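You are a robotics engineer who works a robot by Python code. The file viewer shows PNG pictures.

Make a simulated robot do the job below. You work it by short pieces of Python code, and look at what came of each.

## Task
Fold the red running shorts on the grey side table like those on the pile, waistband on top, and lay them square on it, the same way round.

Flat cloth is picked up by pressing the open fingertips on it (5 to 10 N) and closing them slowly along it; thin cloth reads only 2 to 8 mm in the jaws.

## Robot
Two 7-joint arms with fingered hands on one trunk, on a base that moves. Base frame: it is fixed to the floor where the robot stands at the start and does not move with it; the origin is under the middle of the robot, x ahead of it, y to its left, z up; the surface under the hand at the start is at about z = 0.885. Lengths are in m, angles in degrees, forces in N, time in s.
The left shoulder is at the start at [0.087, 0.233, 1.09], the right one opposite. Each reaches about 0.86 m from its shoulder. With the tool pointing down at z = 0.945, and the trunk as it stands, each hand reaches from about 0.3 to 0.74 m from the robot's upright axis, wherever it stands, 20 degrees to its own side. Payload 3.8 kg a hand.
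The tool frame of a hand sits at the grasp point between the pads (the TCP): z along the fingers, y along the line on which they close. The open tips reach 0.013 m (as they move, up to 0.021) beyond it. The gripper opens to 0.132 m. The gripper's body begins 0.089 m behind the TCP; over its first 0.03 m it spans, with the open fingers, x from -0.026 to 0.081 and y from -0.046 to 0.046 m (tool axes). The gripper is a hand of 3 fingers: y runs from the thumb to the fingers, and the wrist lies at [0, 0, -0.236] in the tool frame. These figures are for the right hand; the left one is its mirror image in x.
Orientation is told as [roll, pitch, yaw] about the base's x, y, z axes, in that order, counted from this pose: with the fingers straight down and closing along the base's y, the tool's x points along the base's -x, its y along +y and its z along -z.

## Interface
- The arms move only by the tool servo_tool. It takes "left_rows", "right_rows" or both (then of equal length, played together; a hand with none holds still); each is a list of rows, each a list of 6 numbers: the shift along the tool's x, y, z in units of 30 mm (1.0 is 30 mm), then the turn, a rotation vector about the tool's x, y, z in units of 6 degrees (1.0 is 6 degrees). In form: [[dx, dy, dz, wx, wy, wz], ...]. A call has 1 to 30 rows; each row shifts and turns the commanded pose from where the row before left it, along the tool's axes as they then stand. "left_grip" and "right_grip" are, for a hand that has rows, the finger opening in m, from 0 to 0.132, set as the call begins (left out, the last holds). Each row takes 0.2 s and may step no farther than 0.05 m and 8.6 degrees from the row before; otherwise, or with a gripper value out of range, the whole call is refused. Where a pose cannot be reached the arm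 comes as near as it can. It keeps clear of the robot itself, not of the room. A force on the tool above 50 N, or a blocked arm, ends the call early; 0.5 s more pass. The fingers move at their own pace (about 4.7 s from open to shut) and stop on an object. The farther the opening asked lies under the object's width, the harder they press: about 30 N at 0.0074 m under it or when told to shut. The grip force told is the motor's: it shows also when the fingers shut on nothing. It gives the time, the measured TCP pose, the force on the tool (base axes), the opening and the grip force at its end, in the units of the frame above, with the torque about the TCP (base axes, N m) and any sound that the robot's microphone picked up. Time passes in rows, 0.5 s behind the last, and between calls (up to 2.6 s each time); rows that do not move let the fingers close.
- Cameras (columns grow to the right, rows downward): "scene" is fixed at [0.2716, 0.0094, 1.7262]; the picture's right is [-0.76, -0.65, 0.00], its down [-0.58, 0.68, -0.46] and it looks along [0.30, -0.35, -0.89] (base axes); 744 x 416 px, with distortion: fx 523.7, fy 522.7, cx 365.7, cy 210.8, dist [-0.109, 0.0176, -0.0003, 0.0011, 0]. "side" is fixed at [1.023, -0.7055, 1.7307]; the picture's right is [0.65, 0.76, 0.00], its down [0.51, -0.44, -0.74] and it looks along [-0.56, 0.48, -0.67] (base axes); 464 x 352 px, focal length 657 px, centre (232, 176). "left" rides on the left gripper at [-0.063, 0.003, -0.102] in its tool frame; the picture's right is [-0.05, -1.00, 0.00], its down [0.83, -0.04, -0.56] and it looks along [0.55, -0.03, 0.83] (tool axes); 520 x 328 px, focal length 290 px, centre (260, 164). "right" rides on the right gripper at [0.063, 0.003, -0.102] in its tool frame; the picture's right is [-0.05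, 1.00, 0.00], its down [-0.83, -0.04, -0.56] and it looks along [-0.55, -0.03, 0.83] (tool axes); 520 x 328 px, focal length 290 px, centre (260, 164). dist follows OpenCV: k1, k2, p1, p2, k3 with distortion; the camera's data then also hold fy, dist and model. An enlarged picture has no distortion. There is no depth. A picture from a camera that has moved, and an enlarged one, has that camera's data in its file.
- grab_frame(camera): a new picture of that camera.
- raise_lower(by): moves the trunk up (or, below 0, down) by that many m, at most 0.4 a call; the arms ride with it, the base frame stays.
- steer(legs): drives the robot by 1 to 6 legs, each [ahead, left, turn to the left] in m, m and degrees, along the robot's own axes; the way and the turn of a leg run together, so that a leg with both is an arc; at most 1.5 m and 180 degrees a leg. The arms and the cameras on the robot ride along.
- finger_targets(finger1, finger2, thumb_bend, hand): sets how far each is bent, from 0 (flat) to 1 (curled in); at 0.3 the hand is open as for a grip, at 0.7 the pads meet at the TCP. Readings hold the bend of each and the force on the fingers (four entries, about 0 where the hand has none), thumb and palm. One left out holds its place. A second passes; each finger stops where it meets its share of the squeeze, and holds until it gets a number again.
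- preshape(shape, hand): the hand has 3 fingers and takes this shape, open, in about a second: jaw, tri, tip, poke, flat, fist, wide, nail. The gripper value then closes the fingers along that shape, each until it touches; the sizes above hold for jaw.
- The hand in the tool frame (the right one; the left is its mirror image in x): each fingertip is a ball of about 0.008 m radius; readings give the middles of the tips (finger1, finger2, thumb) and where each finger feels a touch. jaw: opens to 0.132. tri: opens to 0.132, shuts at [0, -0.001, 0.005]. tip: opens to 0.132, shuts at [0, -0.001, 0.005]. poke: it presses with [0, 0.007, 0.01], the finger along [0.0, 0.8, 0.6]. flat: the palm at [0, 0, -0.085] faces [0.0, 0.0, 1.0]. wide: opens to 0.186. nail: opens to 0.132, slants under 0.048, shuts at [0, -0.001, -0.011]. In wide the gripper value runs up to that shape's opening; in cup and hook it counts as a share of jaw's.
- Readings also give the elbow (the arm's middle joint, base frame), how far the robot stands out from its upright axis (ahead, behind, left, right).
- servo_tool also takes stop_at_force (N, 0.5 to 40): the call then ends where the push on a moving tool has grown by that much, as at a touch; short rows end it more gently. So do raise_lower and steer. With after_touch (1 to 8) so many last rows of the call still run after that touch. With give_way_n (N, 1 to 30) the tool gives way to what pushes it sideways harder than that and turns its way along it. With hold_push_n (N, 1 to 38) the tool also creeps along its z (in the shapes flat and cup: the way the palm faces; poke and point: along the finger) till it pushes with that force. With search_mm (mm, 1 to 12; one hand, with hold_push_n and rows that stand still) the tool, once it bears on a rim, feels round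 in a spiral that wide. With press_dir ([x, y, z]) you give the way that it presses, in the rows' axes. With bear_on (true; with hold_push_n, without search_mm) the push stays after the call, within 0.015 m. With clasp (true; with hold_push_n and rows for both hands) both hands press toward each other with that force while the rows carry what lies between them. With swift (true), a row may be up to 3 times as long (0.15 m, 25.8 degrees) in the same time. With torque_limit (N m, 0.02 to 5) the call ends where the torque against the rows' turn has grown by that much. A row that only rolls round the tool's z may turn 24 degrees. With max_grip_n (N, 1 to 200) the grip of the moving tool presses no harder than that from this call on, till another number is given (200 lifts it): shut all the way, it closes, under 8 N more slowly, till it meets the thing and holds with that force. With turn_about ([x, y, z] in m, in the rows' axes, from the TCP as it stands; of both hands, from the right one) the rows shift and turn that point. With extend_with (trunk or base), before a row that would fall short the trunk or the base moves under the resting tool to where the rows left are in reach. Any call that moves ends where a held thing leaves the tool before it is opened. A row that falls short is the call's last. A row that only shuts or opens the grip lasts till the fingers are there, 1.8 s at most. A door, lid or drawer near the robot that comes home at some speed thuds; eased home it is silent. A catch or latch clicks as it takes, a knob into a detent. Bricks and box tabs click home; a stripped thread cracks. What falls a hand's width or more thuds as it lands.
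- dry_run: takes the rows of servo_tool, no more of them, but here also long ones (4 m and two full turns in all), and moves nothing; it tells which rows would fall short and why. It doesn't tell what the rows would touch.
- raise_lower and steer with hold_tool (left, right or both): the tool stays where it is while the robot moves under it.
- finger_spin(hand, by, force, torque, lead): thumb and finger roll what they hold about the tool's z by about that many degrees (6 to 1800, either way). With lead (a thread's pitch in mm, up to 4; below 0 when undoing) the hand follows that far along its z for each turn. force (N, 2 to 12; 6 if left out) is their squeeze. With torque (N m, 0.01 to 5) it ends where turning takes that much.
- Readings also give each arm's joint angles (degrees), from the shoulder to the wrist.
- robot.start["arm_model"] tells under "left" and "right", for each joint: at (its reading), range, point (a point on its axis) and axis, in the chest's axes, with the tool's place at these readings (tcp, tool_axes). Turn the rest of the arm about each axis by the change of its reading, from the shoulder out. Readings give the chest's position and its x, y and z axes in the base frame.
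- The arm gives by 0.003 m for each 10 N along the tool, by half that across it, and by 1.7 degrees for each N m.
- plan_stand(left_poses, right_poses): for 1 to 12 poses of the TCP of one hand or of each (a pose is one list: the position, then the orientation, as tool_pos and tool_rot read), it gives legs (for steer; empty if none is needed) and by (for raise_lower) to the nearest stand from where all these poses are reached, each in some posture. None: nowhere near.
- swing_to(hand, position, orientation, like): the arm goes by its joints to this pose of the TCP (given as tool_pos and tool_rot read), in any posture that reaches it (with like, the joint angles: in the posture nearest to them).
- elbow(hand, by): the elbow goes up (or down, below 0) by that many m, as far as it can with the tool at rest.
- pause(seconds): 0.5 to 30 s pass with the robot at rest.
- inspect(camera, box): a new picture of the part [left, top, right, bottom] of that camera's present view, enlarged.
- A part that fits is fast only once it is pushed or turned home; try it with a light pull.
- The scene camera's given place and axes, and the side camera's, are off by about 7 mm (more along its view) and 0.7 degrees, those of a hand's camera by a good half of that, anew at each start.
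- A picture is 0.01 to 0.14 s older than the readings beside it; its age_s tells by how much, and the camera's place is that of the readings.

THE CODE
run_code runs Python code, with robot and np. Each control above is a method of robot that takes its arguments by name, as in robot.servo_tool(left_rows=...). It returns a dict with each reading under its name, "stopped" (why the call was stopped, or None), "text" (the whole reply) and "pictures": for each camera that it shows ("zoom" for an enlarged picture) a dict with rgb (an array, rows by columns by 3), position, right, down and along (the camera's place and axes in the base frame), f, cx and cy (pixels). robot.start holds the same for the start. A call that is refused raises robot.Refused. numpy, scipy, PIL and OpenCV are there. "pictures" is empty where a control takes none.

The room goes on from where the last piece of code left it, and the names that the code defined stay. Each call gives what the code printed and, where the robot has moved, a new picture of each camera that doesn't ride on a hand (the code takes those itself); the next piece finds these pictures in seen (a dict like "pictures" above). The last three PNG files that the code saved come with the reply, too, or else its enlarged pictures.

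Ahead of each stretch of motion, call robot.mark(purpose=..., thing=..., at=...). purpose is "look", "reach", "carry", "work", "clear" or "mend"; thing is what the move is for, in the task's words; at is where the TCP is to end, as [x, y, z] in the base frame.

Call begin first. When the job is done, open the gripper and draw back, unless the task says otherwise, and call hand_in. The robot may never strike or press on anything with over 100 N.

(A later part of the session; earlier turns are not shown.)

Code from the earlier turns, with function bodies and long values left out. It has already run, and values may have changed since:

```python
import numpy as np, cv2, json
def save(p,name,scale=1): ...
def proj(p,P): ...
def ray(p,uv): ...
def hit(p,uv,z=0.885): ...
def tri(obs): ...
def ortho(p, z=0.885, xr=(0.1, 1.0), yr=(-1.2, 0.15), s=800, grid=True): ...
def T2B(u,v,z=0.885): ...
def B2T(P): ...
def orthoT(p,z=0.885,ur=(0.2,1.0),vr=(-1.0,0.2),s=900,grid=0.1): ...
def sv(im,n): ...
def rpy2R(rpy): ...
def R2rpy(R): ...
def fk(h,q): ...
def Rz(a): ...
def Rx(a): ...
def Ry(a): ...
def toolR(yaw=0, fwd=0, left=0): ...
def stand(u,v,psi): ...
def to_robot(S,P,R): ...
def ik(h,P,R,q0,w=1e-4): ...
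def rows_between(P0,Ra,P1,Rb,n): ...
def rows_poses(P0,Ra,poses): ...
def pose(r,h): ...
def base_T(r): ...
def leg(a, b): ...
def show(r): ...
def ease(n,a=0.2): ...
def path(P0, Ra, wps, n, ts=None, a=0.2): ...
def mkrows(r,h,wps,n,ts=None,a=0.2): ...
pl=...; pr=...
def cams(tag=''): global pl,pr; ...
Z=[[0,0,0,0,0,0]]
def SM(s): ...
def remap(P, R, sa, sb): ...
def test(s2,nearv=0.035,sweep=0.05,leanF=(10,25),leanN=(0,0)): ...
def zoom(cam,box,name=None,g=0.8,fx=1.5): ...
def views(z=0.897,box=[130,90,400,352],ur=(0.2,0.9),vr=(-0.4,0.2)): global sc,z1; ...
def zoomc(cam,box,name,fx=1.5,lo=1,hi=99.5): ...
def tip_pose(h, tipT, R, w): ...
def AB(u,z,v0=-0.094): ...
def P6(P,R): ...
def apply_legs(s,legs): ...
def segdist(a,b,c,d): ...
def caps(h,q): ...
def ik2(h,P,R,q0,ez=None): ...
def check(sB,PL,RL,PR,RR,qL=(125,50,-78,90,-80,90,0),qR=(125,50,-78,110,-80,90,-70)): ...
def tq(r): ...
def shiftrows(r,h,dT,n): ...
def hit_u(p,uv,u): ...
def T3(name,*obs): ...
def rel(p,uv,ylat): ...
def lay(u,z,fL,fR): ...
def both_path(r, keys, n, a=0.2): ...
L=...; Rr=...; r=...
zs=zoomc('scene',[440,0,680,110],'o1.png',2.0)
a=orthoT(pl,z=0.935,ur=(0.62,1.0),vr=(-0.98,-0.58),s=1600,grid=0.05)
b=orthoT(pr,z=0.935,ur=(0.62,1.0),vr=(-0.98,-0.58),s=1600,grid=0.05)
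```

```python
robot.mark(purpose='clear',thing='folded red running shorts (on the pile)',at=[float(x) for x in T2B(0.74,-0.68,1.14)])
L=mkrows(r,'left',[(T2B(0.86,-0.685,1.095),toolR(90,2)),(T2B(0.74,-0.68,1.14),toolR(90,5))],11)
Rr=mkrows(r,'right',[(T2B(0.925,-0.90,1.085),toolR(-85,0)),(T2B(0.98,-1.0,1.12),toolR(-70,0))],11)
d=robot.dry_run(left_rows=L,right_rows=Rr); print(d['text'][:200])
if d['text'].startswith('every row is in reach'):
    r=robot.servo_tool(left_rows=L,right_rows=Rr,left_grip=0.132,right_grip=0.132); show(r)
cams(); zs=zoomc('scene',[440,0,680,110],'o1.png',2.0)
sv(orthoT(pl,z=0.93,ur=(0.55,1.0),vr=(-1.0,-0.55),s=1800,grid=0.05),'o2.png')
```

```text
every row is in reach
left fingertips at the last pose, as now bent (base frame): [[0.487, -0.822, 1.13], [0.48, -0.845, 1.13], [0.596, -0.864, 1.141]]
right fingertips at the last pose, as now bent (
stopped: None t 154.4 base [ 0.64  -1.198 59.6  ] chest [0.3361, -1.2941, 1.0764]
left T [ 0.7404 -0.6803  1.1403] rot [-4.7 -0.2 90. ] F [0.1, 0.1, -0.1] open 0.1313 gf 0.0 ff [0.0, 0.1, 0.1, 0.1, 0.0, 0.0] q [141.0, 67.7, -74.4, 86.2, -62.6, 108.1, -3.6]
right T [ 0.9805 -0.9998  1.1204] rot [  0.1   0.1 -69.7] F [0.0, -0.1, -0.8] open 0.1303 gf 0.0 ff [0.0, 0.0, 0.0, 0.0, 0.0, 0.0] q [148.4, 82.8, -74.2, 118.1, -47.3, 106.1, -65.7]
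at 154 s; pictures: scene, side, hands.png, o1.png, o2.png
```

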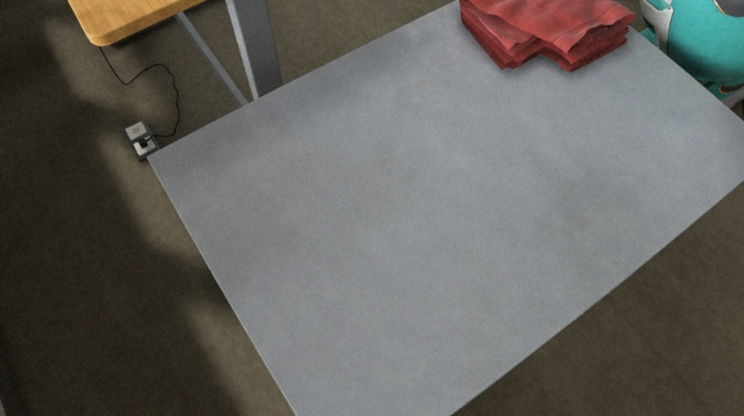

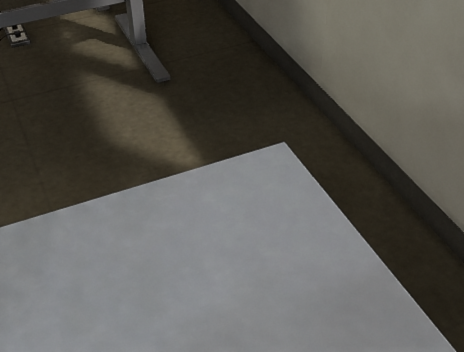

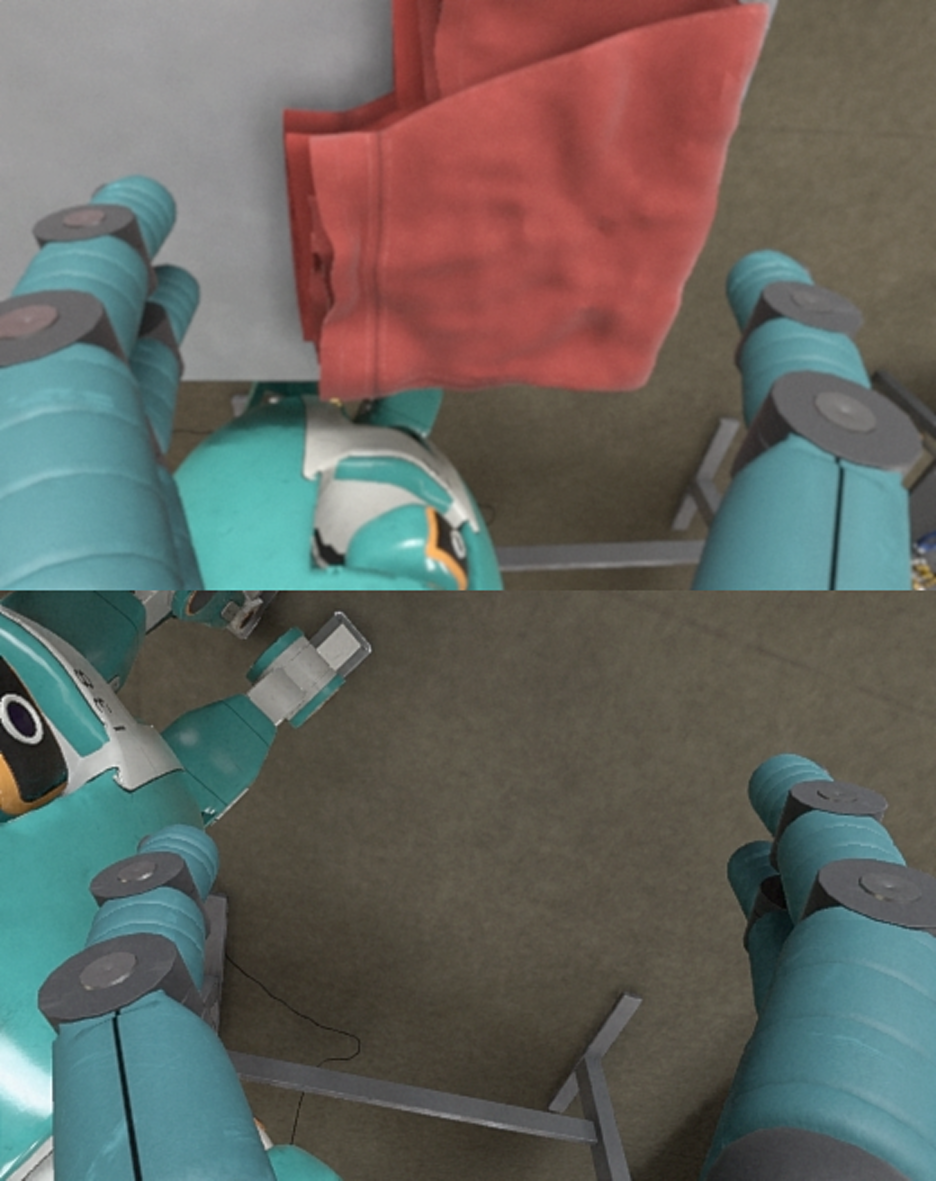

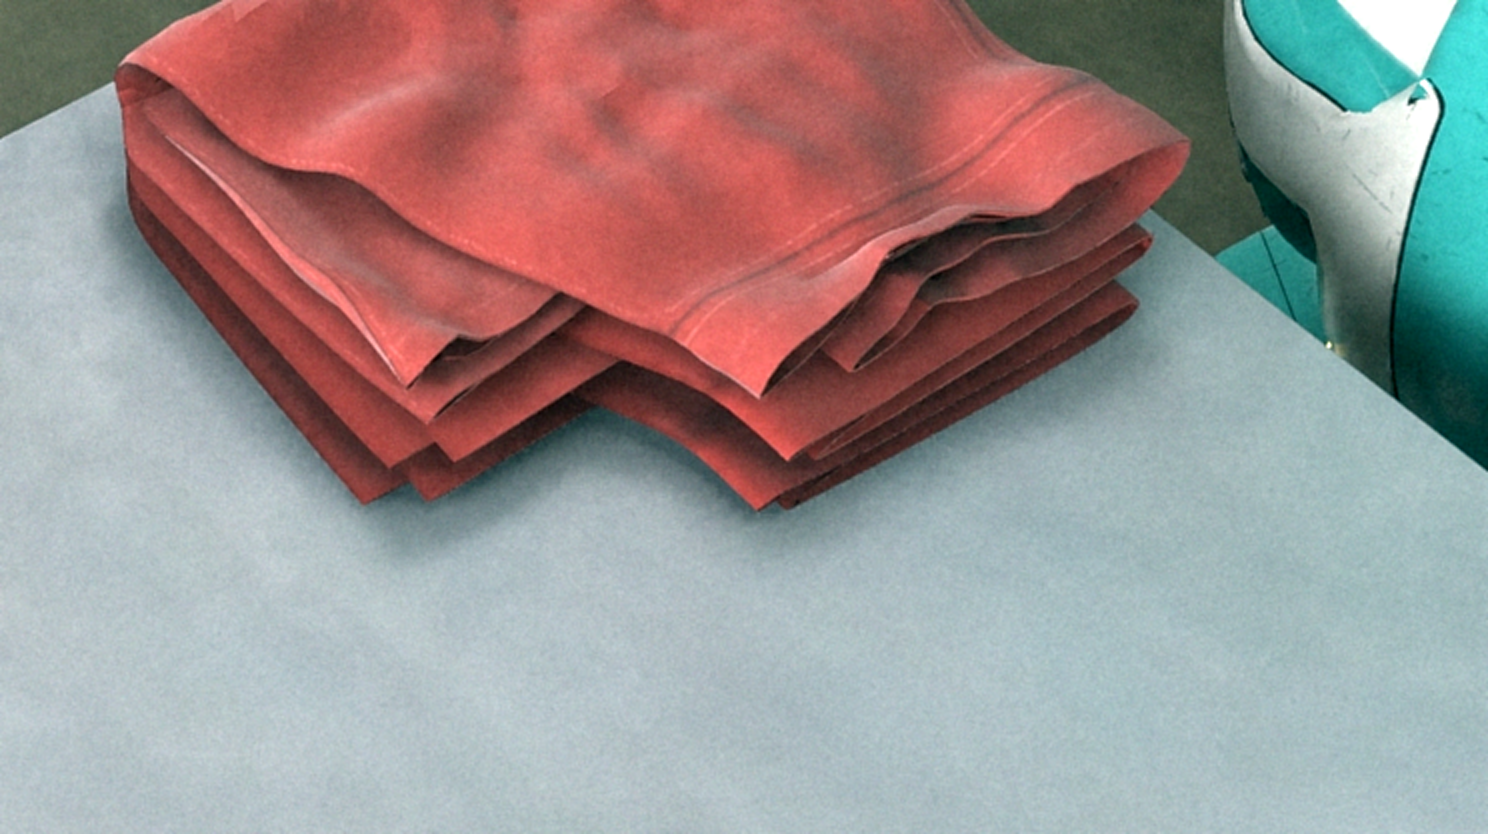

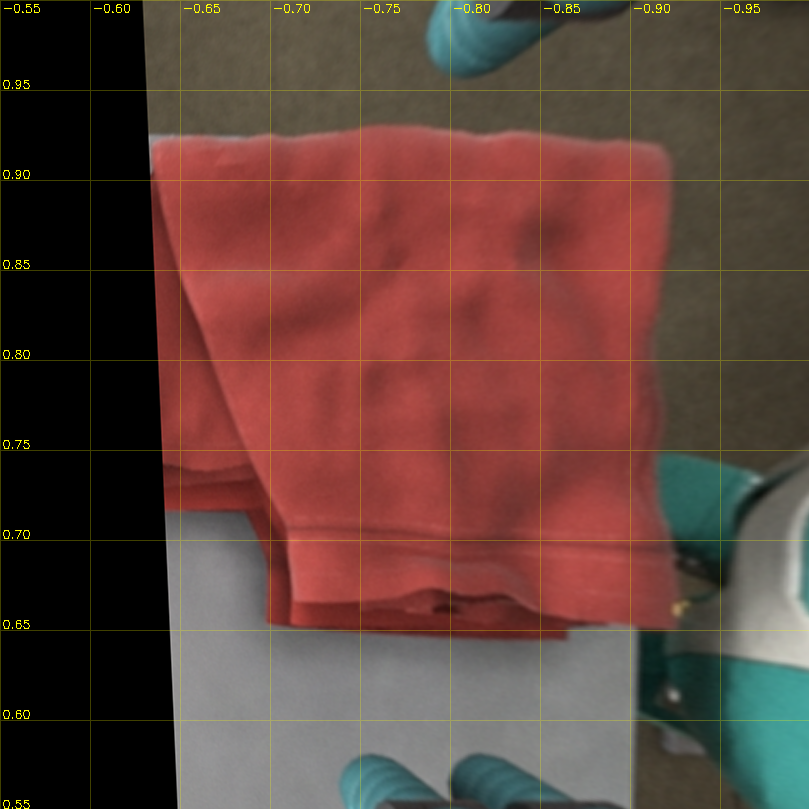

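Request:
hand_in()

```text
Handed in.
```

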